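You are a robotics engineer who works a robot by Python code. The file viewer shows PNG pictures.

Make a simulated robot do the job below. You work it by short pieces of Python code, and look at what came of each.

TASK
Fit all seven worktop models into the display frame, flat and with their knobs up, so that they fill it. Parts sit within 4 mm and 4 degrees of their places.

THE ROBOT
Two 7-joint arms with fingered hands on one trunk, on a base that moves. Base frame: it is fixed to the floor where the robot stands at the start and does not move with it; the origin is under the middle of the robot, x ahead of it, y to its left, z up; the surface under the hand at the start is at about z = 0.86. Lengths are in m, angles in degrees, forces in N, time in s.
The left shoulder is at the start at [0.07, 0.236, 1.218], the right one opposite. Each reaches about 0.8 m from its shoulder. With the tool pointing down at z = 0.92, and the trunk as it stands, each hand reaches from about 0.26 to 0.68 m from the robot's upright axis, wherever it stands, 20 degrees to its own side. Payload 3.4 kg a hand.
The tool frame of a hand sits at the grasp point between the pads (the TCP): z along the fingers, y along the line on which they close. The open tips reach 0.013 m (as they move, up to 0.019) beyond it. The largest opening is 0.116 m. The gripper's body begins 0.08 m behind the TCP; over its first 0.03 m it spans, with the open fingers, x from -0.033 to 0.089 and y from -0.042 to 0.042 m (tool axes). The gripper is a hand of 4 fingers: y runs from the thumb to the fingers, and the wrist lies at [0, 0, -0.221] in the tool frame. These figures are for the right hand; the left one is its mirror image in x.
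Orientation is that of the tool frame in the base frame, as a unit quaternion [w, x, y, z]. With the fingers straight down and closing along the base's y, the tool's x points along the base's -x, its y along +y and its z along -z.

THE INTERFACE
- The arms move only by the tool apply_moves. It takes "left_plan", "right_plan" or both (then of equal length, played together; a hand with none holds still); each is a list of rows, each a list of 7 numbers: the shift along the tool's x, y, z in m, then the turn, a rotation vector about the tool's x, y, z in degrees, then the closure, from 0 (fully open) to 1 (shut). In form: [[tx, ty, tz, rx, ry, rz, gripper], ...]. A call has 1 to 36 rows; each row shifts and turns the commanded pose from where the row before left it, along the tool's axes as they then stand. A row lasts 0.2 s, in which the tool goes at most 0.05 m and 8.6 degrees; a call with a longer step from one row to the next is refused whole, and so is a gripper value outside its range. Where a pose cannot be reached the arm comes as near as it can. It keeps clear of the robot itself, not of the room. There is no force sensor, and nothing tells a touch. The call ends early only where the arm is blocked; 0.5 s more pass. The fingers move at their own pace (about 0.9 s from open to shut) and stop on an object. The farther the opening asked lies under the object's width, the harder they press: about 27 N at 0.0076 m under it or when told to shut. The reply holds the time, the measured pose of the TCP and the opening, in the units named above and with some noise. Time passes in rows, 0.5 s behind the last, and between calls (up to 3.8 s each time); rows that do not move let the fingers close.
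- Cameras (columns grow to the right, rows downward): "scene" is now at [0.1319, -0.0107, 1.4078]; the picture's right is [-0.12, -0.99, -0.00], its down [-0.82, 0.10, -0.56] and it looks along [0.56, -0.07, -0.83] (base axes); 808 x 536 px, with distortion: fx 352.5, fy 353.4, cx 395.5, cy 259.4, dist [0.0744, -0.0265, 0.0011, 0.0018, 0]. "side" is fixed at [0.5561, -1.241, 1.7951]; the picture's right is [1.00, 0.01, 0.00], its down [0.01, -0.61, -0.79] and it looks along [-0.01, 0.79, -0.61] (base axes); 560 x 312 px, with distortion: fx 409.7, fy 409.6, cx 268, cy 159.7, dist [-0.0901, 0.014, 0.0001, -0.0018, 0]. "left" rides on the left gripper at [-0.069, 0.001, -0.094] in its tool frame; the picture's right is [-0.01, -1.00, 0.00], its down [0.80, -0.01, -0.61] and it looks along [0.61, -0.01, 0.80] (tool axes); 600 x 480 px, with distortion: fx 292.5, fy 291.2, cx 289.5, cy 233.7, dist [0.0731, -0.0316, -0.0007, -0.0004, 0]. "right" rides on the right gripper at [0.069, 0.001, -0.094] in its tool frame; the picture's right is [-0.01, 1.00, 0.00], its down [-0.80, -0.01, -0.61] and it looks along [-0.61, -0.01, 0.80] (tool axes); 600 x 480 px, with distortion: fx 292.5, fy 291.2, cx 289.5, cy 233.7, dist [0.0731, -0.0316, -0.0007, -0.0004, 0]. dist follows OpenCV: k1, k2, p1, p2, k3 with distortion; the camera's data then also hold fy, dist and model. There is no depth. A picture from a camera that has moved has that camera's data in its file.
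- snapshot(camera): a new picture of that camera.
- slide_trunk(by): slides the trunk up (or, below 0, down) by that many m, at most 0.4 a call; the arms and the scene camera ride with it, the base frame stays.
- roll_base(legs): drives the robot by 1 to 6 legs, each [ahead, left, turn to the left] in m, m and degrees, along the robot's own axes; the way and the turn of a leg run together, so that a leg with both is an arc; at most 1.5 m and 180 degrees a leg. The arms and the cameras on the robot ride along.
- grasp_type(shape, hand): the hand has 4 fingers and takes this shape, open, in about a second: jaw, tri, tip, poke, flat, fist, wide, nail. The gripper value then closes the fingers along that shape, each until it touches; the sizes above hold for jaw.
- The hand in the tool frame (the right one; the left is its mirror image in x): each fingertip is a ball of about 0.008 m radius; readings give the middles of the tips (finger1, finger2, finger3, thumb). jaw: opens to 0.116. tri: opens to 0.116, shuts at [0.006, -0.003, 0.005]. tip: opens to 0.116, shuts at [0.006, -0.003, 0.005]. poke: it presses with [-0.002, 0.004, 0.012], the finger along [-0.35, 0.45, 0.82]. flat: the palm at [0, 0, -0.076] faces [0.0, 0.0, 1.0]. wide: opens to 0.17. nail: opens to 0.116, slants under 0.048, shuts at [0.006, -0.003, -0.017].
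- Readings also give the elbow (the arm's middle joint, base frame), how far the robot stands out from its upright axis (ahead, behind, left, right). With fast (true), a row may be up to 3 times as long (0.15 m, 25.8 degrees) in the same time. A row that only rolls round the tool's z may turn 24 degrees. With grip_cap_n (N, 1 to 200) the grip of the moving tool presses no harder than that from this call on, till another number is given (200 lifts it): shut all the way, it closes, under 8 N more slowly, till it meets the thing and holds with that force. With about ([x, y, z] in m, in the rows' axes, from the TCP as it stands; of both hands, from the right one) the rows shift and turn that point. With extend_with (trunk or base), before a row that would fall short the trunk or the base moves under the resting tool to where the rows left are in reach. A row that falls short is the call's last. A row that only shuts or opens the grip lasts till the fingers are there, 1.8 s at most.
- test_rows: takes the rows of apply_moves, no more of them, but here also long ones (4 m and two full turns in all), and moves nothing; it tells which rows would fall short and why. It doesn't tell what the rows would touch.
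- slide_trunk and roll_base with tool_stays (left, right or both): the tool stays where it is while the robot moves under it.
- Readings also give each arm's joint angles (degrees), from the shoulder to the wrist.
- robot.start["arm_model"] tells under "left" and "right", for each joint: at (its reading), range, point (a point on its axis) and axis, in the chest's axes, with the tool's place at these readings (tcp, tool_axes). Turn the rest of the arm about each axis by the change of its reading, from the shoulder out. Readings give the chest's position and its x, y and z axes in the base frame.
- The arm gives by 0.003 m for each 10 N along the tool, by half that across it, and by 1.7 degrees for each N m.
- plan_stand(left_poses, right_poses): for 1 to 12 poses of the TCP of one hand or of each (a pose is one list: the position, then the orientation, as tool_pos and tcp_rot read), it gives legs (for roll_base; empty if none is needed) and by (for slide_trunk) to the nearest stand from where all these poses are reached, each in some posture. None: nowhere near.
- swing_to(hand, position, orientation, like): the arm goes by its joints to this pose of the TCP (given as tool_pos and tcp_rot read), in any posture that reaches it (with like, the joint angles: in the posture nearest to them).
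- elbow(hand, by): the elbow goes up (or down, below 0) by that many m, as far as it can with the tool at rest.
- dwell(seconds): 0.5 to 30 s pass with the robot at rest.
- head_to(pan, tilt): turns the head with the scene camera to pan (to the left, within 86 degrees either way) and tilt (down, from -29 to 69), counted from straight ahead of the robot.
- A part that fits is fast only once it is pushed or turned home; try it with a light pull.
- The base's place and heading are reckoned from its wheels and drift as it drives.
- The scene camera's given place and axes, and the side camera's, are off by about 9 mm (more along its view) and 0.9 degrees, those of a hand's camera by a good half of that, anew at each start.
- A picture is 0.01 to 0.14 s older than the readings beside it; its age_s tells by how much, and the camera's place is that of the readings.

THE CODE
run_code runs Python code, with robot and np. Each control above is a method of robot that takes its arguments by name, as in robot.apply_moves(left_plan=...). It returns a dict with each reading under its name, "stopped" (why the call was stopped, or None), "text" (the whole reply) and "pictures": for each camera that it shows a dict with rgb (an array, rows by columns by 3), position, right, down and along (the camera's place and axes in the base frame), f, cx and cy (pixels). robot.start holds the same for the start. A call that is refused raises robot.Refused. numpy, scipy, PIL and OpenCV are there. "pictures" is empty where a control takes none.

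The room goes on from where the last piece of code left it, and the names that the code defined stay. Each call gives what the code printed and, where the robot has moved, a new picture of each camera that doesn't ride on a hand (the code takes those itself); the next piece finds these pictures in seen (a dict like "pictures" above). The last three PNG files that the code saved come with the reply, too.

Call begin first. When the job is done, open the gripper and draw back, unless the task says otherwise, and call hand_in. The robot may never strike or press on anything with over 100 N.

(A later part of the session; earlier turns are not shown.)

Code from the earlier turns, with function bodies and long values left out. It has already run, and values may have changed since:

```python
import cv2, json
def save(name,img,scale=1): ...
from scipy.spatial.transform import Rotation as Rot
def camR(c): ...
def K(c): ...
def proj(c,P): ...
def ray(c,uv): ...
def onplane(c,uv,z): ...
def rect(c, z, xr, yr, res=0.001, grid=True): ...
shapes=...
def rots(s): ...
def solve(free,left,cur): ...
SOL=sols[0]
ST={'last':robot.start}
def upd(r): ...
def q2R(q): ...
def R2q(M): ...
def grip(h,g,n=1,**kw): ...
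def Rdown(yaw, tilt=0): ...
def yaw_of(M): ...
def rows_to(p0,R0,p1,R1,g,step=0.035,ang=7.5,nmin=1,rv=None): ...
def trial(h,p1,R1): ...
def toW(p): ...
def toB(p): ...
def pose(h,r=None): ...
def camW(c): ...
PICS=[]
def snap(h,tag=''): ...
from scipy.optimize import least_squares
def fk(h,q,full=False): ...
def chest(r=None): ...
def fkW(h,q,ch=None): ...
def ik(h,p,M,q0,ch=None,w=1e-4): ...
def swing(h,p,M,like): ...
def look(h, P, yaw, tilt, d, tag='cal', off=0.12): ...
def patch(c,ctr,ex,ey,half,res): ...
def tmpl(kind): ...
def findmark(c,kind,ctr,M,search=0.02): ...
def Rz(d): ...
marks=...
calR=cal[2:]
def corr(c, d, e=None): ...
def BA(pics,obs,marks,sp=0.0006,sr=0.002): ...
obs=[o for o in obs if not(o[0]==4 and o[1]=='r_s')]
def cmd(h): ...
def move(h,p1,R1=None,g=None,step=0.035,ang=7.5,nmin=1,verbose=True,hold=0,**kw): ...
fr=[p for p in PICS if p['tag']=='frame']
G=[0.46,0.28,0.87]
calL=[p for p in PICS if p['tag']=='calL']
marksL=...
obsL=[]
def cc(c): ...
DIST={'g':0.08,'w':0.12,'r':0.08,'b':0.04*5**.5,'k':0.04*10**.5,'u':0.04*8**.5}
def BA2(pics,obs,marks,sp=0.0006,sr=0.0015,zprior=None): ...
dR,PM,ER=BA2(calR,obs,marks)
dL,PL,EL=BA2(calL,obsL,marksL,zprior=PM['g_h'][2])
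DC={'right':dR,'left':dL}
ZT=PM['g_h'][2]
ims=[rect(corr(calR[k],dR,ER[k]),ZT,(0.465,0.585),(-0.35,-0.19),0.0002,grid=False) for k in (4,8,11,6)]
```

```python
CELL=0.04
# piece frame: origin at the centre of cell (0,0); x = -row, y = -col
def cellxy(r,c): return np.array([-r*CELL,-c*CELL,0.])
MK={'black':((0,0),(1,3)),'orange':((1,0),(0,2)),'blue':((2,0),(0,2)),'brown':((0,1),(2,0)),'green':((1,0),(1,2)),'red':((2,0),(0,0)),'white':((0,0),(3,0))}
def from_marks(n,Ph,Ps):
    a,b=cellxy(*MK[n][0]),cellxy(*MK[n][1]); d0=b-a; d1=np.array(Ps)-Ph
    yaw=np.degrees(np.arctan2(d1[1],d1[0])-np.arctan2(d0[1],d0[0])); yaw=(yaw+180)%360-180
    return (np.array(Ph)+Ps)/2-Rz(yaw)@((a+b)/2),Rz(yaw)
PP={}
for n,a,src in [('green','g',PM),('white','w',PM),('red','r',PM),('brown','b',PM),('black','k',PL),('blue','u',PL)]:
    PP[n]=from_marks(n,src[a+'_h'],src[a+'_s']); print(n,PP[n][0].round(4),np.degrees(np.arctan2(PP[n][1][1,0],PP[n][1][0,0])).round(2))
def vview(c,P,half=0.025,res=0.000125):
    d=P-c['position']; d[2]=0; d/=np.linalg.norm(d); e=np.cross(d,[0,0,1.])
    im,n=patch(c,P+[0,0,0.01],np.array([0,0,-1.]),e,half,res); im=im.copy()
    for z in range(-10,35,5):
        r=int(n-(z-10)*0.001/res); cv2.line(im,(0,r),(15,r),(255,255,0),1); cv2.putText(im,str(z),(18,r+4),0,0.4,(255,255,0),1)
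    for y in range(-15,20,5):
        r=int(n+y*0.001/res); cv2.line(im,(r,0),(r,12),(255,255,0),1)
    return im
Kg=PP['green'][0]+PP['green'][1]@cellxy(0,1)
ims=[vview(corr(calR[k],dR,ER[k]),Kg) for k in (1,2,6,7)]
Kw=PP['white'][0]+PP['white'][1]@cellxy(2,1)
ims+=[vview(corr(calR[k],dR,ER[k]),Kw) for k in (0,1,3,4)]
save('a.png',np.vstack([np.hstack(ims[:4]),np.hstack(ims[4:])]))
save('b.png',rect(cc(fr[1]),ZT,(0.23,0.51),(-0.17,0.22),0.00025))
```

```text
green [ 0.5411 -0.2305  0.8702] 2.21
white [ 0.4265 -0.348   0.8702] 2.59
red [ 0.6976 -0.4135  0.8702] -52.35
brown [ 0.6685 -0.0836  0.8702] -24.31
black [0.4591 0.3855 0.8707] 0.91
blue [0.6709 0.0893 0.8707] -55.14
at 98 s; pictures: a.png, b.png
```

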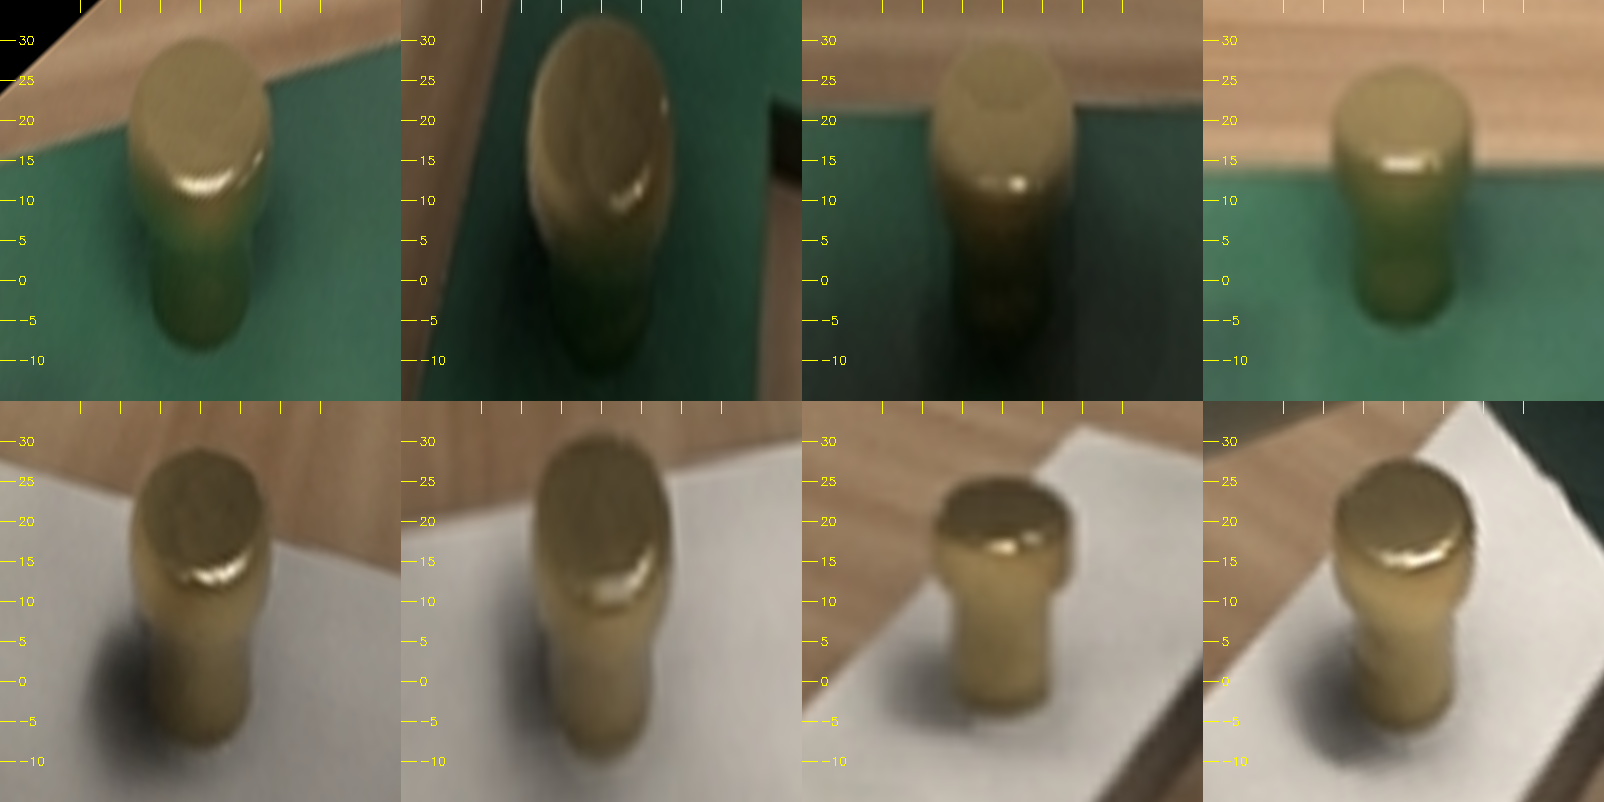

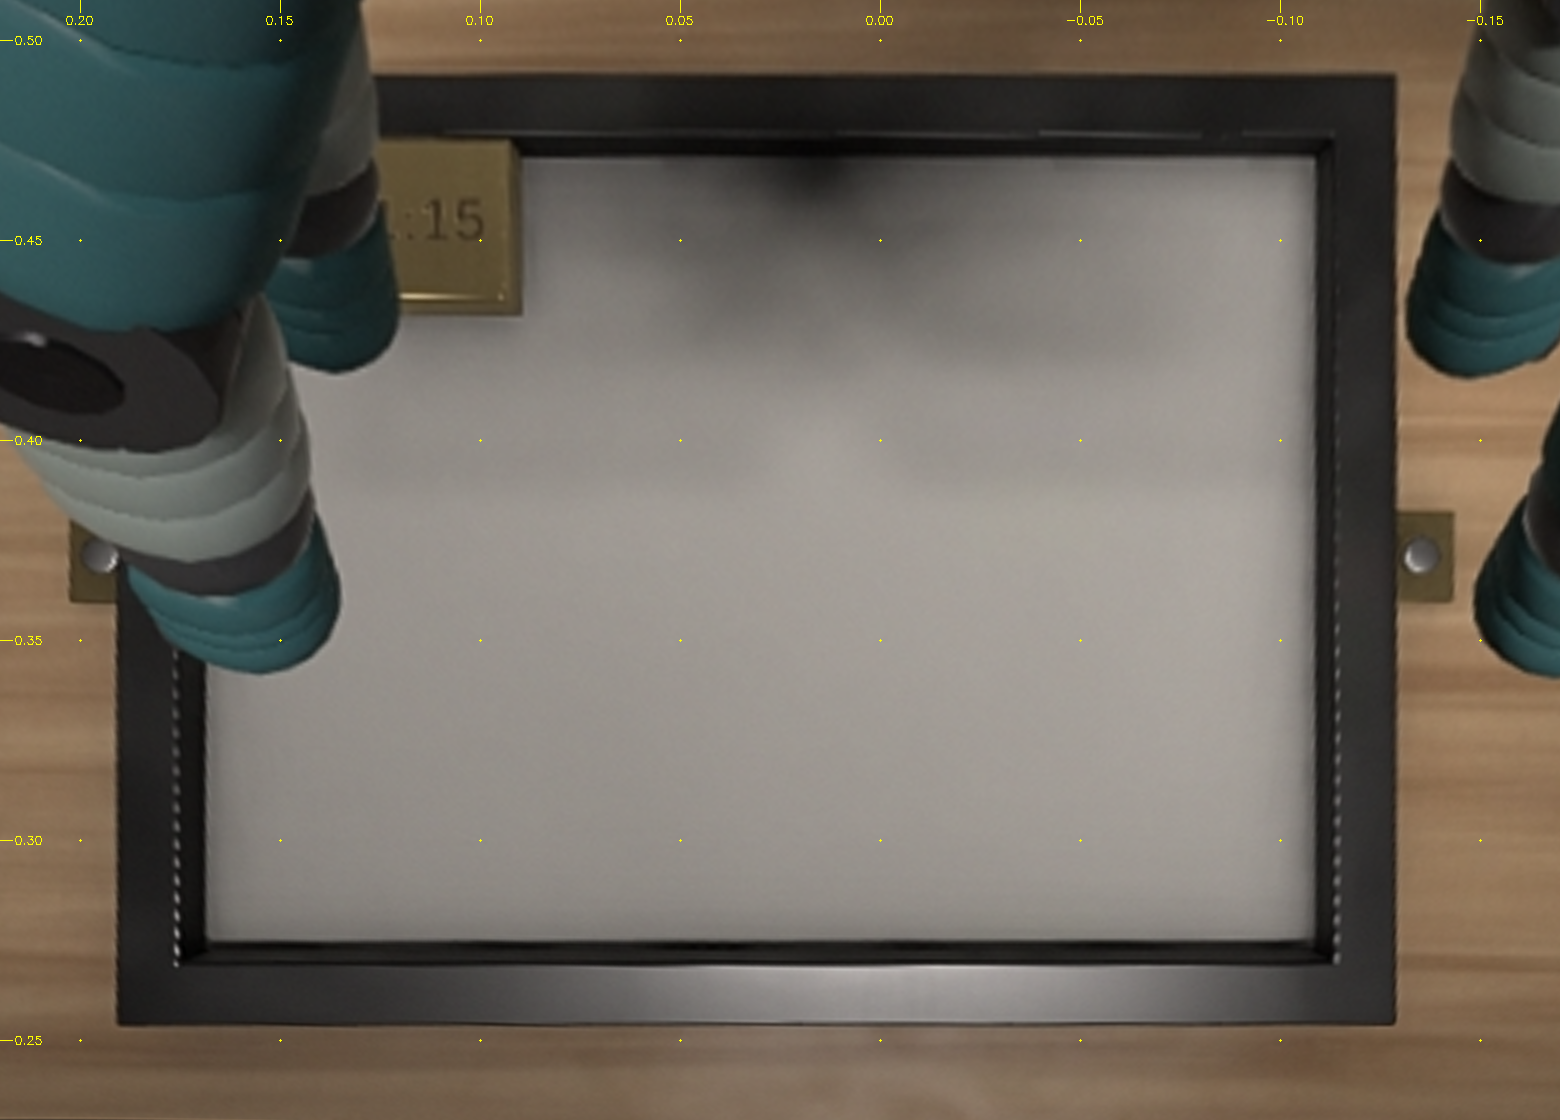

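```python
from scipy.ndimage import map_coordinates, gaussian_filter1d
def mkmask(poly):
    m=np.zeros((480,600),np.uint8); cv2.fillPoly(m,[(np.array(poly)/2).astype(np.int32)],1); return cv2.dilate(m,np.ones((7,7),np.uint8))>0
MASK={('right','open'):mkmask([(0,455),(100,350),(130,310),(190,300),(240,340),(235,400),(200,470),(260,462),(303,490),(295,600),(280,670),(345,840),(735,840),(745,770),(780,710),(808,620),(803,480),(830,458),(862,455),(852,330),(880,295),(940,298),(980,345),(1035,420),(1100,470),(1085,540),(1078,800),(1120,960),(0,960)]),
('left','open'):mkmask([(0,500),(50,435),(125,360),(150,310),(215,292),(265,320),(272,380),(250,470),(300,465),(328,490),(320,660),(375,860),(400,930),(800,930),(830,800),(868,660),(858,500),(880,470),(945,470),(920,340),(950,300),(1020,300),(1075,350),(1200,500),(1200,960),(0,960)])}
def edge_search(c,P,T,w,mask=None,pol=None,nd=None,minc=6):
    # P points, T tangents (3D). returns found pixel, normal, ok
    u=proj(c,P); t=proj(c,P+T*0.001)-u; t/=np.linalg.norm(t,axis=1,keepdims=True)+1e-12; n=np.c_[t[:,1],-t[:,0]]
    if nd is not None:
        sg=np.sign(((proj(c,P+nd*0.001)-u)*n).sum(1)); n=n*sg[:,None]
    s=np.arange(-w-2,w+2.01,0.25); H,W=c['rgb'].shape[:2]
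    pr=0
    for o in(-1.5,-0.5,0.5,1.5):
        q=u[:,None,:]+s[None,:,None]*n[:,None,:]+o*t[:,None,:]
        pr=pr+np.stack([map_coordinates(c['rgb'][...,k].astype(np.float32),[q[...,1],q[...,0]],order=1,mode='nearest') for k in range(3)],-1)/4
    g=gaussian_filter1d(pr,2.0,axis=1,order=1)*4
    m=np.linalg.norm(g,axis=2)/np.sqrt(3) if pol is None else g.mean(2)*np.reshape(pol,(-1,1))
    m2=m[:,8:-8]; j=np.argmax(m2,1); ok=(j>0)&(j<m2.shape[1]-1); j=j+8; i=np.arange(len(u))
    a,b,d=m[i,j-1],m[i,j],m[i,j+1]; off=s[j]+0.25*0.5*(a-d)/np.minimum(a-2*b+d,-1e-6)
    ok&=(b>minc)&(u[:,0]>w+3)&(u[:,0]<W-w-4)&(u[:,1]>w+3)&(u[:,1]<H-w-4)
    if mask is not None:
        for k in(-1,0,1):
            q=u+k*w*n; ok&=~mask[np.clip(q[:,1].round().astype(int),0,H-1),np.clip(q[:,0].round().astype(int),0,W-1)]
    return u+off[:,None]*n,n,ok
def frame_samples(step=0.005):
    S=[]  # (outer?, axis, sign, t)
    for outer in(0,1):
        for ax in(0,1):
            L=(0.136 if ax==0 else 0.096)+0.012*outer
            for sg in(-1,1):
                for t in np.arange(-L,L+1e-9,step):
                    if not outer and ax==0 and sg==1 and 0.045<t<0.115: continue
                    if outer and ax==1 and abs(t)<0.02: continue
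                    S.append((outer,ax,sg,t))
    return np.array(S)
FS=frame_samples()
def frame_pts(F,G,C,S=FS,top=None):
    # F: cx,cy,yaw(rad),dz ; G: a,b,A,B,zf,zt,zb
    a,b,A,B,zf,zt,zb=G; o=S[:,0]>0; ax=S[:,1].astype(int); sg=S[:,2]; t=S[:,3]
    hh=np.where(o,np.where(ax==0,A,B),np.where(ax==0,a,b))*sg
    P=np.c_[np.where(ax==0,hh,t),np.where(ax==0,t,hh),np.zeros(len(S))]
    N=np.c_[(ax==0)*sg,(ax==1)*sg,np.zeros(len(S))]*np.where(o,1,-1)[:,None]
    M=Rz(np.degrees(F[2])); P=P@M.T+[F[0],F[1],0]; N=N@M.T
    if top is None: top=((C-P)*N).sum(1)<=0
    P[:,2]=np.where(top,zt,np.where(o,zb,zf))+(F[3] if len(F)>3 else 0)
    return P,np.cross(N,[0,0,1.]),N,top
def drawpts(c,pts,scale=2,im=None,col=(255,255,0)):
    if im is None: im=cv2.resize(c['rgb'],None,fx=scale,fy=scale,interpolation=cv2.INTER_CUBIC)
    for u in pts:
        if np.all(np.abs(u)<3000): cv2.circle(im,(int(round((u[0]+0.5)*scale-0.5)),int(round((u[1]+0.5)*scale-0.5))),1,col,-1)
    return im
views=[cc(p) for p in fr]+[cc(calR[k]) for k in(8,10,11)]+[cc(calL[k]) for k in(1,2,3,6,7)]
F=np.array([0.372,0.0308,0]); G=np.array([0.102,0.142,0.118,0.158,0.862,0.872,0.86]); EE=np.zeros((len(views),6))
for w in(5,3,2,1.5):
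    D=[]
    for c,e in zip(views,EE):
        k=corr(c,np.zeros(6),e); P,T,N,top=frame_pts(F,G,k['position']); q,n,ok=edge_search(k,P,T,w,MASK[c['cam'],'open'],pol=np.ones(len(P)),nd=N)
        D.append((q[ok],n[ok],FS[ok],top[ok]))
    def f(x):
        out=[];E=x[10:].reshape(-1,6)
        for c,e,(q,n,S,top) in zip(views,E,D):
            k=corr(c,np.zeros(6),e); out.append(((proj(k,frame_pts(x[:3],x[3:10],None,S,top)[0])-q)*n).sum(1)/0.5)
        return np.r_[np.concatenate(out),(E[:,:3]/0.0006).ravel(),(E[:,3:]/0.0015).ravel()]
    s=least_squares(f,np.r_[F,G,EE.ravel()],loss='soft_l1',x_scale=1e-3); F=s.x[:3];G=s.x[3:10];EE=s.x[10:].reshape(-1,6)
    print(w,F[:2].round(4),np.degrees(F[2]).round(2),G.round(4),np.median(np.abs(s.fun))*0.5,[len(d[0]) for d in D])
print(np.c_[EE[:,:3]*1000,np.degrees(EE[:,3:])].round(2))
save('a.png',np.hstack([drawpts(views[i],D[i][0],1.5) for i in(0,9)]))
```

```text
5 [0.3737 0.0289] 0.0 [0.0993 0.1419 0.1182 0.1582 0.8668 0.8762 0.8583] 0.18439084815045234 [204, 295, 235, 43, 157, 43, 51, 21, 31, 117, 203]
3 [0.3735 0.029 ] 0.05 [0.0995 0.1421 0.1182 0.1583 0.8664 0.876  0.8577] 0.16518951182017827 [207, 296, 242, 56, 154, 58, 87, 57, 82, 151, 188]
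2 [0.3734 0.029 ] 0.07 [0.0995 0.1422 0.1182 0.1584 0.8665 0.8762 0.858 ] 0.1289154044515327 [197, 296, 228, 58, 157, 50, 88, 57, 82, 148, 174]
1.5 [0.3733 0.0291] 0.06 [0.0993 0.1425 0.1182 0.1586 0.8666 0.8766 0.8583] 0.09515974016151603 [178, 260, 227, 58, 156, 51, 88, 57, 82, 148, 173]
[[ 4.000e-01 -2.480e+00  4.040e+00 -6.000e-02 -9.000e-02  9.000e-02]
 [ 5.500e-01 -1.010e+00  4.210e+00 -9.000e-02 -9.000e-02  8.000e-02]
 [ 1.430e+00 -2.900e-01  4.120e+00 -3.000e-02 -1.500e-01  4.000e-02]
 [-4.100e-01 -3.100e-01 -2.290e+00 -1.700e-01  5.000e-02  1.000e-02]
 [-5.400e-01  3.110e+00 -4.870e+00 -6.000e-02  2.200e-01  2.000e-01]
 [-3.160e+00 -1.600e-01 -2.110e+00 -7.000e-02  2.000e-02  6.000e-02]
 [-5.000e-02  1.920e+00 -2.700e-01  7.000e-02 -1.000e-02 -6.000e-02]
 [ 2.500e-01  1.150e+00  3.700e-01  4.000e-02 -1.000e-02 -9.000e-02]
 [ 2.500e-01  1.650e+00 -1.100e-01  6.000e-02 -4.000e-02 -1.900e-01]
 [-2.490e+00  1.300e-01 -3.110e+00  7.000e-02  1.000e-02 -1.000e-02]
 [ 2.300e-01 -1.373e+01  6.400e+00  1.210e+00 -0.000e+00 -4.000e-02]]
at 98 s; pictures: a.png
```

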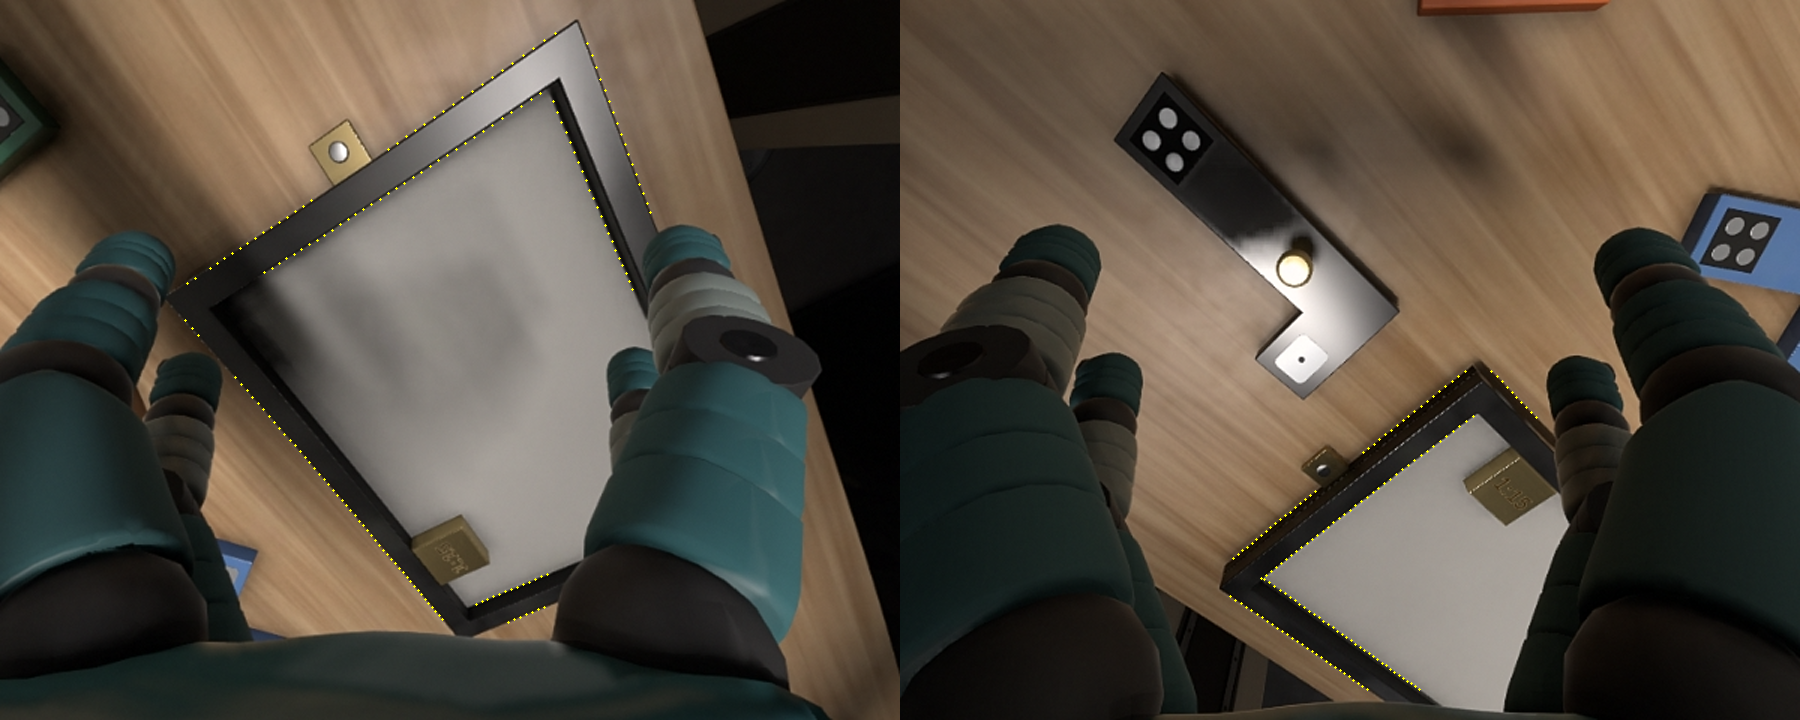

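```python
views=[cc(p) for p in fr]+[corr(calR[k],dR,ER[k]) for k in(6,7,8,10,11)]+[corr(calL[k],dL,EL[k]) for k in(0,1,2,3,4,5,6,7)]
F=np.array([0.3726,0.0304,0]); G=np.array([0.101,0.141,0.1168,0.1568,0.864,0.8757,0.86]); EE=np.zeros((len(views),6))
def usable(S,top):
    return top|((S[:,0]==0)&~((S[:,1]==0)&(S[:,2]==-1)))
for w in(4,3,2,1.5):
    D=[]
    for c,e in zip(views,EE):
        k=corr(c,np.zeros(6),e); P,T,N,top=frame_pts(F,G,k['position']); q,n,ok=edge_search(k,P,T,w,MASK[c['cam'],'open'],pol=np.ones(len(P)),nd=N)
        ok&=usable(FS,top)&(np.linalg.norm(P-k['position'],axis=1)<0.42)
        D.append((q[ok],n[ok],FS[ok],top[ok]))
    def f(x):
        out=[];E=x[10:].reshape(-1,6)
        for c,e,(q,n,S,top) in zip(views,E,D):
            if len(q)==0: continue
            k=corr(c,np.zeros(6),e); out.append(((proj(k,frame_pts(x[:3],x[3:10],None,S,top)[0])-q)*n).sum(1)/1.0)
        return np.r_[np.concatenate(out),(E[:,:3]/0.0005).ravel(),(E[:,3:]/0.001).ravel(),(x[9]-0.86)*1e3]
    s=least_squares(f,np.r_[F,G,EE.ravel()],x_scale=1e-3); F=s.x[:3];G=s.x[3:10];EE=s.x[10:].reshape(-1,6)
    print(w,F[:2].round(4),np.degrees(F[2]).round(2),G.round(4),np.median(np.abs(s.fun)),[len(d[0]) for d in D])
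np.set_printoptions(suppress=True,linewidth=150)
print(np.c_[EE[:,:3]*1000,np.degrees(EE[:,3:])].round(2))
ims=[rect(corr(views[i],np.zeros(6),EE[i]),G[5],(0.42,0.50),(0.07,0.20),0.0002,grid=False) for i in(2,1,10,11)]
save('a.png',np.vstack([np.hstack(ims[:2]),np.hstack(ims[2:])]))
```

```text
4 [0.3725 0.0298] 0.05 [0.1001 0.1402 0.1166 0.1563 0.8676 0.8769 0.86  ] 0.137232745518409 [182, 239, 188, 23, 40, 28, 46, 28, 50, 51, 50, 33, 41, 82, 63, 71]
3 [0.3725 0.0298] 0.06 [0.1001 0.1402 0.1166 0.1563 0.8676 0.8769 0.86  ] 0.1392737650982473 [184, 241, 192, 22, 41, 28, 46, 28, 48, 50, 56, 45, 39, 80, 62, 74]
2 [0.3722 0.0298] 0.07 [0.1004 0.1403 0.1164 0.1563 0.8673 0.877  0.86  ] 0.11331895865980822 [185, 242, 195, 24, 43, 28, 46, 29, 49, 50, 58, 38, 39, 72, 62, 74]
1.5 [0.3721 0.0298] 0.07 [0.1004 0.1403 0.1164 0.1563 0.8672 0.877  0.86  ] 0.10699973004297517 [185, 242, 194, 25, 43, 29, 46, 29, 49, 50, 58, 42, 40, 77, 62, 73]
[[-0.04  0.06  0.76  0.01 -0.02  0.06]
 [ 0.14 -0.39  0.35 -0.03 -0.02  0.06]
 [ 0.51 -0.03  0.13 -0.01 -0.04  0.02]
 [ 0.11 -0.04  0.05  0.   -0.01 -0.01]
 [ 0.18 -0.09  0.06 -0.   -0.01 -0.01]
 [-0.15  0.19  0.15  0.02  0.01  0.01]
 [-0.27 -0.    0.1   0.01  0.01  0.02]
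 [-0.18  0.06 -0.2  -0.01 -0.01  0.01]
 [ 0.14 -0.   -0.25  0.01 -0.02  0.01]
 [ 0.04  0.02 -0.24  0.01 -0.02 -0.02]
 [ 0.25  0.11 -0.11  0.   -0.01 -0.04]
 [ 0.1   0.16 -0.02  0.01 -0.02 -0.04]
 [-0.02  0.1   0.05  0.    0.   -0.01]
 [ 0.4  -0.17 -0.   -0.01  0.01 -0.07]
 [ 0.07  0.05 -0.3   0.02 -0.02  0.  ]
 [-1.29 -0.02 -0.52  0.03  0.05 -0.05]]
at 98 s; pictures: a.png
```

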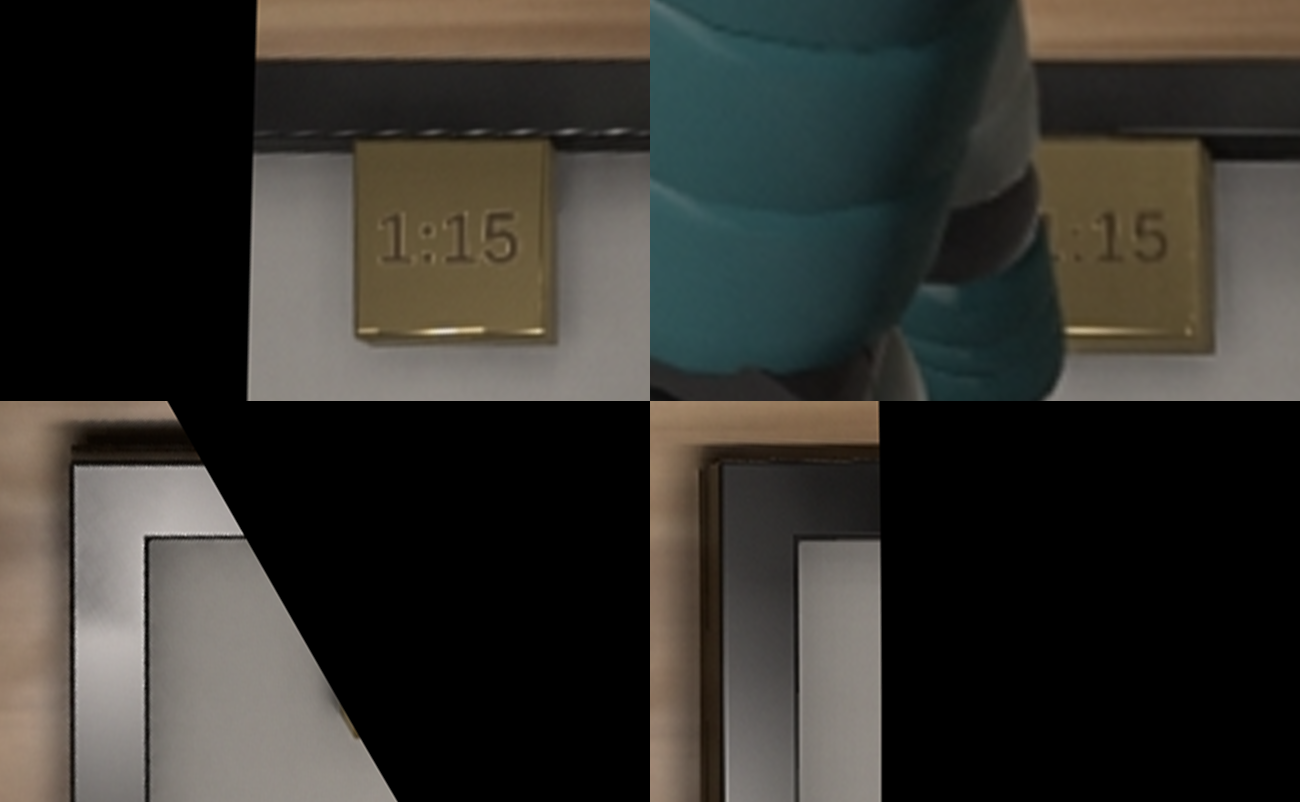

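```python
FG=G.copy(); FF=np.r_[F,0]
KN={'black':(0,2),'orange':(1,1),'blue':(0,1),'brown':(1,1),'green':(0,1),'red':(1,0),'white':(2,1)}
THK=0.012; INS=0.0011
def outline(n,step=0.004,margin=0.004):
    cs=set(shapes[n]); P=[];N=[]
    for r,c in cs:
        for dr,dc in((1,0),(-1,0),(0,1),(0,-1)):
            if (r+dr,c+dc) in cs: continue
            nn=cellxy(dr,dc)/CELL; tt=cellxy(dc,-dr)/CELL
            for t in np.arange(-0.018,0.0181,step):
                sg=1 if t>0 else -1; nb=(r+sg*dc,c-sg*dr); dg=(nb[0]+dr,nb[1]+dc)
                straight=nb in cs and dg not in cs
                if abs(t)>0.02-margin and not straight: continue
                P.append(cellxy(r,c)+nn*0.02+tt*t); N.append(nn)
    return np.array(P),np.array(N)
OUT={n:outline(n) for n in shapes}
def knob(n): return cellxy(*KN[n])
def com(n): return np.mean([cellxy(*x) for x in shapes[n]],0)
def target(n,F=None):
    F=FF if F is None else F
    k,cs=SOL[n]; M=Rz(90*k); ctr=np.mean([cellxy(r-2,c-3) for r,c in cs],0)
    MF=Rz(np.degrees(F[2])); p=MF@(ctr-M@com(n))+[F[0],F[1],FG[4]+THK+F[3]]
    return p,MF@M
def yawz(M): return np.degrees(np.arctan2(M[1,0],M[0,0]))
PP['orange']=(PL['o_s']-Rz(-43)@cellxy(0,2),Rz(-43))
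SG={'right':1,'left':-1}
def tcp_for(h,K,psi,hh=0.018,pair=1):
    M=Rdown(psi); return K+np.array([0,0,hh])-M@np.array([pair*SG[h]*0.019,0,0.005]),M
def plan(n,h,base=(0,0)):
    p,M=PP[n]; pt,Mt=target(n); K0=p+M@knob(n); K1=pt+Mt@knob(n)
    d=M@(com(n)-knob(n)); psi=np.degrees(np.arctan2(-d[0],d[1])); dl=(yawz(Mt)-yawz(M)+180)%360-180
    ch=(np.array([0.004+base[0],base[1],1.215]),np.eye(3)); q0=[82,55,-86,100,88*SG[h],-88*SG[h],0]
    for ps in ((psi+180)%360-180,psi%360-180):
        a=ik(h,*tcp_for(h,K0,ps),q0,ch); b=ik(h,*tcp_for(h,K1,ps+dl),q0,ch)
        print(n,h,'psi %.0f -> %.0f'%(ps,ps+dl),a[0].round(),'%.3f'%a[1],b[0].round(),'%.3f'%b[1])
    print('   knob',K0.round(3),K1.round(3))
plan('green','right');plan('white','right');plan('black','left');plan('orange','left',(0.07,0));plan('blue','left',(0.07,0));plan('brown','right',(0.07,0));plan('red','right',(0.09,0))
```

```text
green right psi 92 -> 0 [  80.   44.  -94.   79.   85.  -78. -146.] 0.000 [ 83.   4. -99.  89.  83. -80.  -4.] 0.000
green right psi -88 -> -180 [ 78.  47. -91.  77.  84. -79.  28.] 0.000 [ 122.  -15. -133.   97.  129.  -43.  172.] 0.000
   knob [ 0.543 -0.27   0.87 ] [0.372 0.07  0.879]
white right psi -54 -> -146 [ 35.  92. -55. 117.  82. -71. -10.] 0.000 [ 72.  -1. -94. 103.  72. -90. 162.] 0.000
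white right psi 126 -> 34 [ -23.  123.  -13.  128.   90.  -42. -172.] 0.006 [ 81.  -6. -99.  94.  80. -82. -23.] 0.000
   knob [ 0.348 -0.392  0.87 ] [0.292 0.11  0.879]
black left psi 46 -> -45 [  76.   65.  -91.  106. -100.   78.   -1.] 0.000 [  85.    3. -102.   94.  -96.   78.  -42.] 0.000
black left psi -134 -> -225 [ 116.   53. -142.  106.  -90.   57. -172.] 0.012 [ 83.  -3. -99.  82. -96.  81. 132.] 0.000
   knob [0.46  0.305 0.871] [ 0.372 -0.09   0.879]
orange left psi -178 -> -225 [ 80.  45. -92.  57. -91.  78. 105.] 0.000 [  81.   49.  -99.  126. -104.   81.  124.] 0.000
orange left psi 2 -> -45 [ 79.  54. -92.  73. -93.  78. -69.] 0.000 [  80.   57.  -99.  133. -107.   81.  -57.] 0.000
   knob [0.629 0.371 0.871] [0.412 0.15  0.879]
blue left psi 1 -> 146 [ 83.  15. -98.  65. -92.  78. -38.] 0.000 [  75.   15.  -97.  119. -107.   88.  162.] 0.000
blue left psi -179 -> -34 [ 81.   7. -95.  47. -92.  80. 132.] 0.000 [  89.   15. -108.  127. -102.   77.   -9.] 0.000
   knob [0.638 0.066 0.871] [ 0.332 -0.01   0.879]
brown right psi 66 -> -90 [  81.   18.  -94.   66.   85.  -80. -107.] 0.000 [  85.   17. -102.  110.   81.  -79.   95.] 0.000
brown right psi -114 -> -270 [ 81.  26. -94.  76.  84. -80.  74.] 0.000 [  85.    9. -102.  103.   82.  -79.  -84.] 0.000
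   knob [ 0.616 -0.104  0.87 ] [0.412 0.03  0.879]
red right psi 128 -> 0 [ 105.   47. -132.   84.   90.  -57. -172.] 0.024 [  84.   30. -102.  120.   78.  -80.    1.] 0.000
red right psi -52 -> -180 [ 77.  40. -85.  43.  86. -80. -34.] 0.000 [  39.   26.  -65.  127.   51. -113.  172.] 0.000
   knob [ 0.673 -0.382  0.87 ] [ 0.412 -0.05   0.879]
at 98 s; pictures: none, as the robot has not moved
```

```python
def piece_pts(n,p,M,C,top=None,sel=slice(None),ins=None):
    P,N=OUT[n]; P=(P-N*(INS if ins is None else ins))[sel]; N=N[sel]
    Pw=P@M.T+p; Nw=N@M.T
    if top is None: top=((C-Pw)*Nw).sum(1)<=0
    Pw=Pw-np.outer(~top,M[:,2])*THK
    return Pw,np.cross(Nw,M[:,2]),Nw,top
def pert(n,p,M,x):
    K=p+M@knob(n); M2=Rot.from_rotvec(x[3:6]).as_matrix()@M
    return K+x[:3]-M2@knob(n),M2
def masked(mask,u):
    return not(3<u[0]<596 and 3<u[1]<476) or (mask is not None and mask[int(u[1]),int(u[0])])
def fit_piece(cs,n,p,M,masks,sig=(0.01,0.01,0.001,0.002,0.002,0.1),ws=(5,3,2),search=0.008,bottom=False,edges=True,verbose=True):
    x=np.zeros(6); sig=np.array(sig)
    for it,w in enumerate((None,)+tuple(ws)):
        p1,M1=pert(n,p,M,x); D=[]
        for c,mask in zip(cs,masks):
            mk=[]
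            for kind,cell in zip(('hob','sink'),MK[n]):
                Q=p1+M1@cellxy(*cell); r=0.011 if kind=='hob' else 0.006
                if any(masked(mask,proj(c,Q+M1@np.array([a*r,b*r,0]))) for a,b in((0,0),(1,1),(1,-1),(-1,1),(-1,-1))): continue
                uv,s,_=findmark(c,kind,Q,M1,search if it==0 else 0.003)
                if uv is not None and s>0.8: mk.append((cellxy(*cell),uv))
            if w is None or not edges: D.append((mk,None)); continue
            P,T,N,top=piece_pts(n,p1,M1,c['position']); q,nn,ok=edge_search(c,P,T,w,mask,nd=N,minc=4)
            if not bottom: ok&=top
            D.append((mk,(q[ok],nn[ok],top[ok],np.where(ok)[0])))
        def f(x):
            p1,M1=pert(n,p,M,x); out=[]
            for c,(mk,e) in zip(cs,D):
                for Q,uv in mk: out.append((proj(c,p1+M1@Q)-uv)/0.12)
                if e is not None and len(e[0]): out.append(((proj(c,piece_pts(n,p1,M1,None,e[2],e[3])[0])-e[0])*e[1]).sum(1)/0.6)
            return np.concatenate(out+[x/sig])
        s=least_squares(f,x,loss='cauchy' if it>1 else 'soft_l1',f_scale=1.5,x_scale=1e-3); x=s.x
    p1,M1=pert(n,p,M,x); sd=np.sqrt(np.diag(np.linalg.inv(s.jac.T@s.jac)))
    if verbose: print(n,'knob',(p1+M1@knob(n)).round(4),'yaw %.2f'%yawz(M1),'tilt',np.degrees(M1[:2,2]).round(2),'marks',[len(d[0]) for d in D],'edges',[0 if d[1] is None else len(d[1][0]) for d in D],'res %.2f'%np.median(np.abs(s.fun)),'sd',(sd[:3]*1e3).round(2),np.degrees(sd[3:]).round(2))
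    return p1,M1,D
def overlay(c,n,p,M,D=None,scale=2,im=None):
    P,N=OUT[n]; im=drawpts(c,proj(c,(P-N*INS)@M.T+p),scale,im)
    if D is not None and D[1] is not None: im=drawpts(c,D[1][0],scale,im,(255,0,255))
    return im
def psi_for(n,near):
    p,M=PP[n]; d=M@(com(n)-knob(n)); psi=np.degrees(np.arctan2(-d[0],d[1]))
    return near+((psi-near+90)%180-90)
def goto(h,p,psi,**kw):
    # turn the way that keeps joint 7 in range: psi is unwrapped against PSI[h]
    p0,_=cmd(h); a=PSI[h]; k=int(np.ceil(abs(psi-a)/150+1e-9)) or 1
    for i in range(1,k+1): r=move(h,p0+(np.array(p)-p0)*i/k,Rdown(a+(psi-a)*i/k),**kw)
    PSI[h]=psi; return r
PSI={'right':-45,'left':125}
n='green';h='right'
psi=psi_for(n,90); K=PP[n][0]+PP[n][1]@knob(n); p,M=tcp_for(h,K,psi)
goto(h,p+[0,0,0.085],psi,ang=8.3,hold=2)
c=cc(snap(h,'hover')); p1,M1,D=fit_piece([c],n,*PP[n],[MASK[h,'open']],search=0.015)
print(ST['last'][h+'_joint angles'])
save('a.png',overlay(c,n,p1,M1,D[0]))
```

```text
right at [ 0.5416 -0.2503  0.9766] err mm [-0.3  1.2 -1.6] deg [ 0.21  0.29 -0.06] w 0.1155
green knob [ 0.5436 -0.2712  0.875 ] yaw 2.18 tilt [-0.    2.05] marks [2] edges [68] res 0.62 sd [0.1  0.2  0.46] [0.36 0.11 0.17]
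[87.0, 46.2, -90.6, 83.5, 88.4, -86.9, -144.8]
at 102 s; pictures: scene, side, a.png
```

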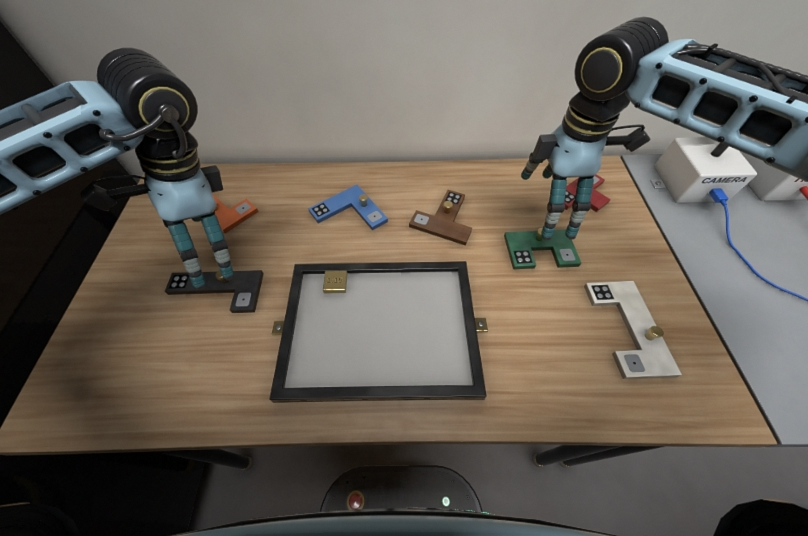

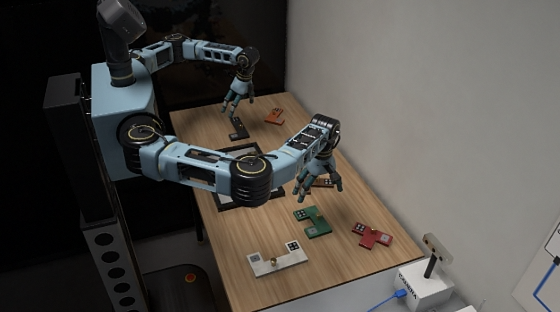

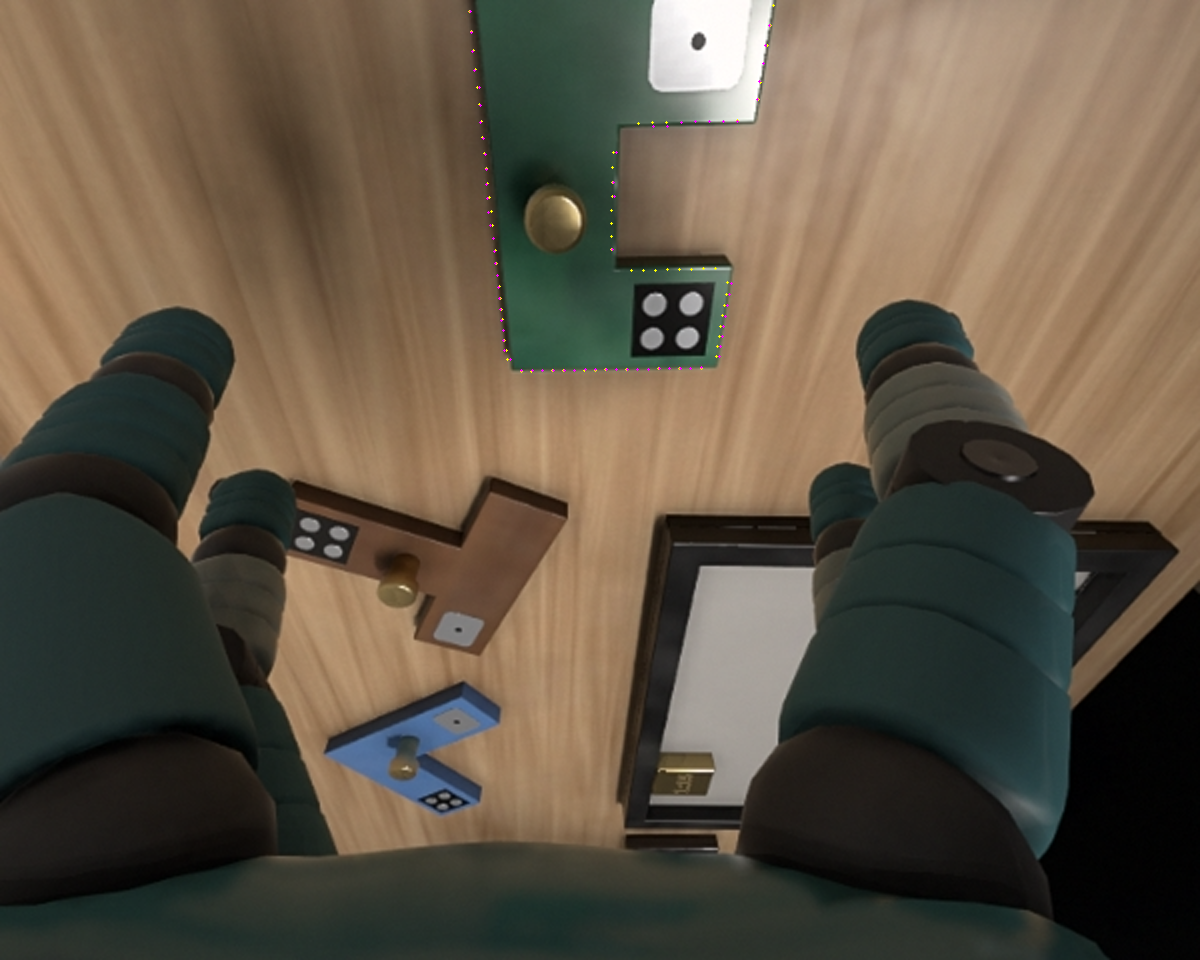

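```python
def fit_piece(cs,n,p,M,masks,sig=(0.01,0.01,0.001,0.002,0.002,0.1),ws=(4,3,2),search=0.008,bottom=False,edges=True,verbose=True,se=0.8):
    x=np.zeros(6); sig=np.array(sig)
    for it,w in enumerate((None,)+tuple(ws)):
        p1,M1=pert(n,p,M,x); D=[]
        for c,mask in zip(cs,masks):
            mk=[]
            for kind,cell in zip(('hob','sink'),MK[n]):
                Q=p1+M1@cellxy(*cell); r=0.011 if kind=='hob' else 0.005
                if any(masked(mask,proj(c,Q+M1@np.array([a*r,b*r,0]))) for a,b in((0,0),(1,1),(1,-1),(-1,1),(-1,-1))): continue
                uv,s,_=findmark(c,kind,Q,M1,search if it==0 else 0.003)
                if uv is not None and s>0.8: mk.append((cellxy(*cell),uv))
            if w is None or not edges: D.append((mk,None)); continue
            P,T,N,top=piece_pts(n,p1,M1,c['position']); q,nn,ok=edge_search(c,P,T,w,mask,nd=N,minc=4)
            if not bottom: ok&=top
            D.append((mk,(q[ok],nn[ok],top[ok],np.where(ok)[0])))
        def rob(r,k): return np.sign(r)*k*np.sqrt(np.log1p((r/k)**2))
        def f(x):
            p1,M1=pert(n,p,M,x); out=[]
            for c,(mk,e) in zip(cs,D):
                for Q,uv in mk: out.append((proj(c,p1+M1@Q)-uv)/0.12)
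                if e is not None and len(e[0]): out.append(rob(((proj(c,piece_pts(n,p1,M1,None,e[2],e[3])[0])-e[0])*e[1]).sum(1),w*0.3)/se)
            return np.concatenate(out+[x/sig])
        s=least_squares(f,x,x_scale=1e-3); x=s.x
    p1,M1=pert(n,p,M,x); sd=np.sqrt(np.diag(np.linalg.inv(s.jac.T@s.jac)))
    if verbose: print(n,'knob',(p1+M1@knob(n)).round(4),'yaw %.2f'%yawz(M1),'tilt',np.degrees(M1[:2,2]).round(2),'marks',[len(d[0]) for d in D],'edges',[0 if d[1] is None else len(d[1][0]) for d in D],'res %.2f'%np.median(np.abs(s.fun)),'sd',(sd[:3]*1e3).round(2),np.degrees(sd[3:]).round(2))
    return p1,M1,D
p1,M1,D=fit_piece([c],n,*PP[n],[MASK[h,'open']],search=0.015,edges=False)
p2,M2,D=fit_piece([c],n,*PP[n],[MASK[h,'open']],search=0.015)
save('a.png',overlay(c,n,p1,M1,D[0],6)[0:1200,1300:2500])
```

```text
green knob [ 0.5419 -0.2702  0.8705] yaw 2.12 tilt [ 0. -0.] marks [2] edges [0] res 0.03 sd [0.07 0.08 0.28] [0.11 0.11 0.08]
green knob [ 0.542  -0.2702  0.8707] yaw 2.15 tilt [-0.01  0.01] marks [2] edges [71] res 0.42 sd [0.06 0.07 0.22] [0.11 0.11 0.07]
at 102 s; pictures: a.png
```

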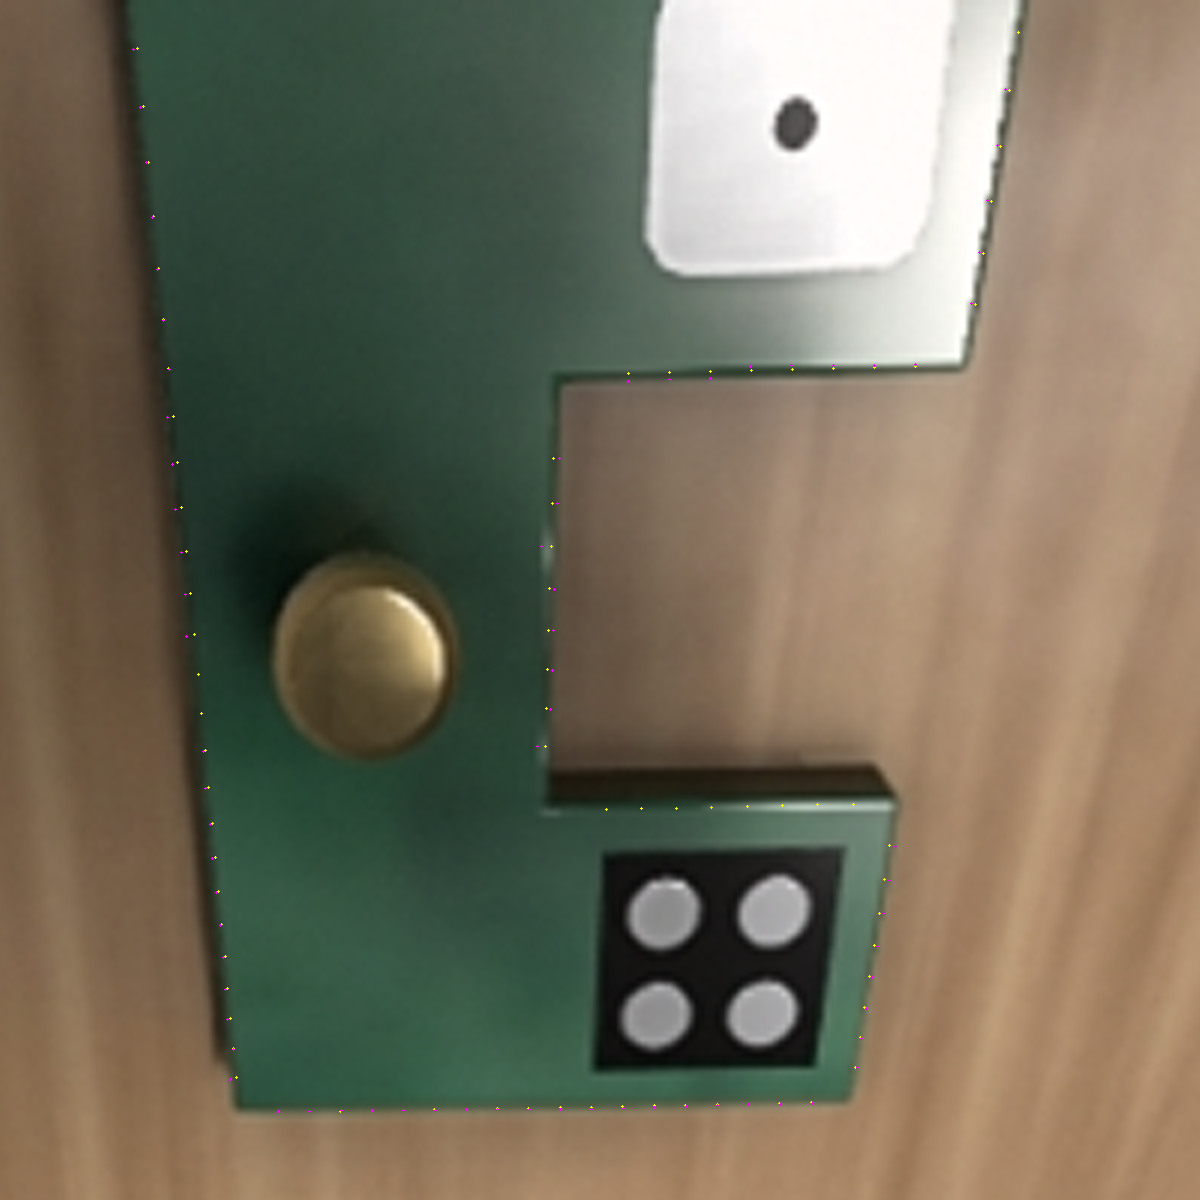

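```python
INS=0.001
PP[n]=(p2,M2)
K=p2+M2@knob(n); K[2]=0.8703
p,M=tcp_for(h,K,psi)
move(h,p+[0,0,0.03],M,g=0.62,step=0.02,hold=3)
c=cc(snap(h,'pre')); p1,M1,D=fit_piece([c],n,*PP[n],[None],edges=False)
def knob_in_tool(h,c,n,p,M):
    tp,tM=tool_of(c); return tM.T@(p+M@knob(n)-tp)
# nominal mount from the start picture, so that the tool pose comes from the picture's own 4-digit data
MOUNT={}
for hh_ in('left','right'):
    ts=[];Rs=[]
    for k in PICS:
        if k['cam']==hh_:
            tp,tM=pose(hh_,k['state']); ts.append(tM.T@(k['position']-tp)); Rs.append(tM.T@camR(k).T)
    Rm=Rot.from_matrix(np.array(Rs)).mean().as_matrix(); t=np.mean(ts,0); print(hh_,t,np.std(ts,0))
    MOUNT[hh_]=(t+Rm@DC[hh_][:3],Rm@Rot.from_rotvec(DC[hh_][3:]).as_matrix())
def tool_of(c):
    t,Rm=MOUNT[c['cam']]; tM=camR(c).T@Rm.T; return c['position']-tM@t,tM
print(knob_in_tool(h,c,n,p1,M1),ST['last'][h+'_fingertips'])
save('a.png',overlay(c,n,p1,M1,D[0]))
```

```text
right at [ 0.5404 -0.2519  0.9215] err mm [-0.8 -0.6 -1.8] deg [ 0.25  0.04 -0.22] w 0.0415
green knob [ 0.5427 -0.2702  0.8698] yaw 2.13 tilt [-0.02  0.02] marks [2] edges [0] res 0.07 sd [0.06 0.06 0.2 ] [0.11 0.11 0.07]
left [-0.06961521 -0.00007477 -0.09444723] [0.0005354  0.00069036 0.00064686]
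right [ 0.06889134  0.00051537 -0.09274581] [0.00091197 0.00084579 0.00074682]
[ 0.01877582 -0.00221489  0.05039588] [[0.0188, 0.0307, 0.0044], [-0.0196, 0.0292, 0.005], [-0.0191, -0.0294, 0.0053], [0.0191, -0.029, 0.0049]]
at 104 s; pictures: scene, side, a.png
```

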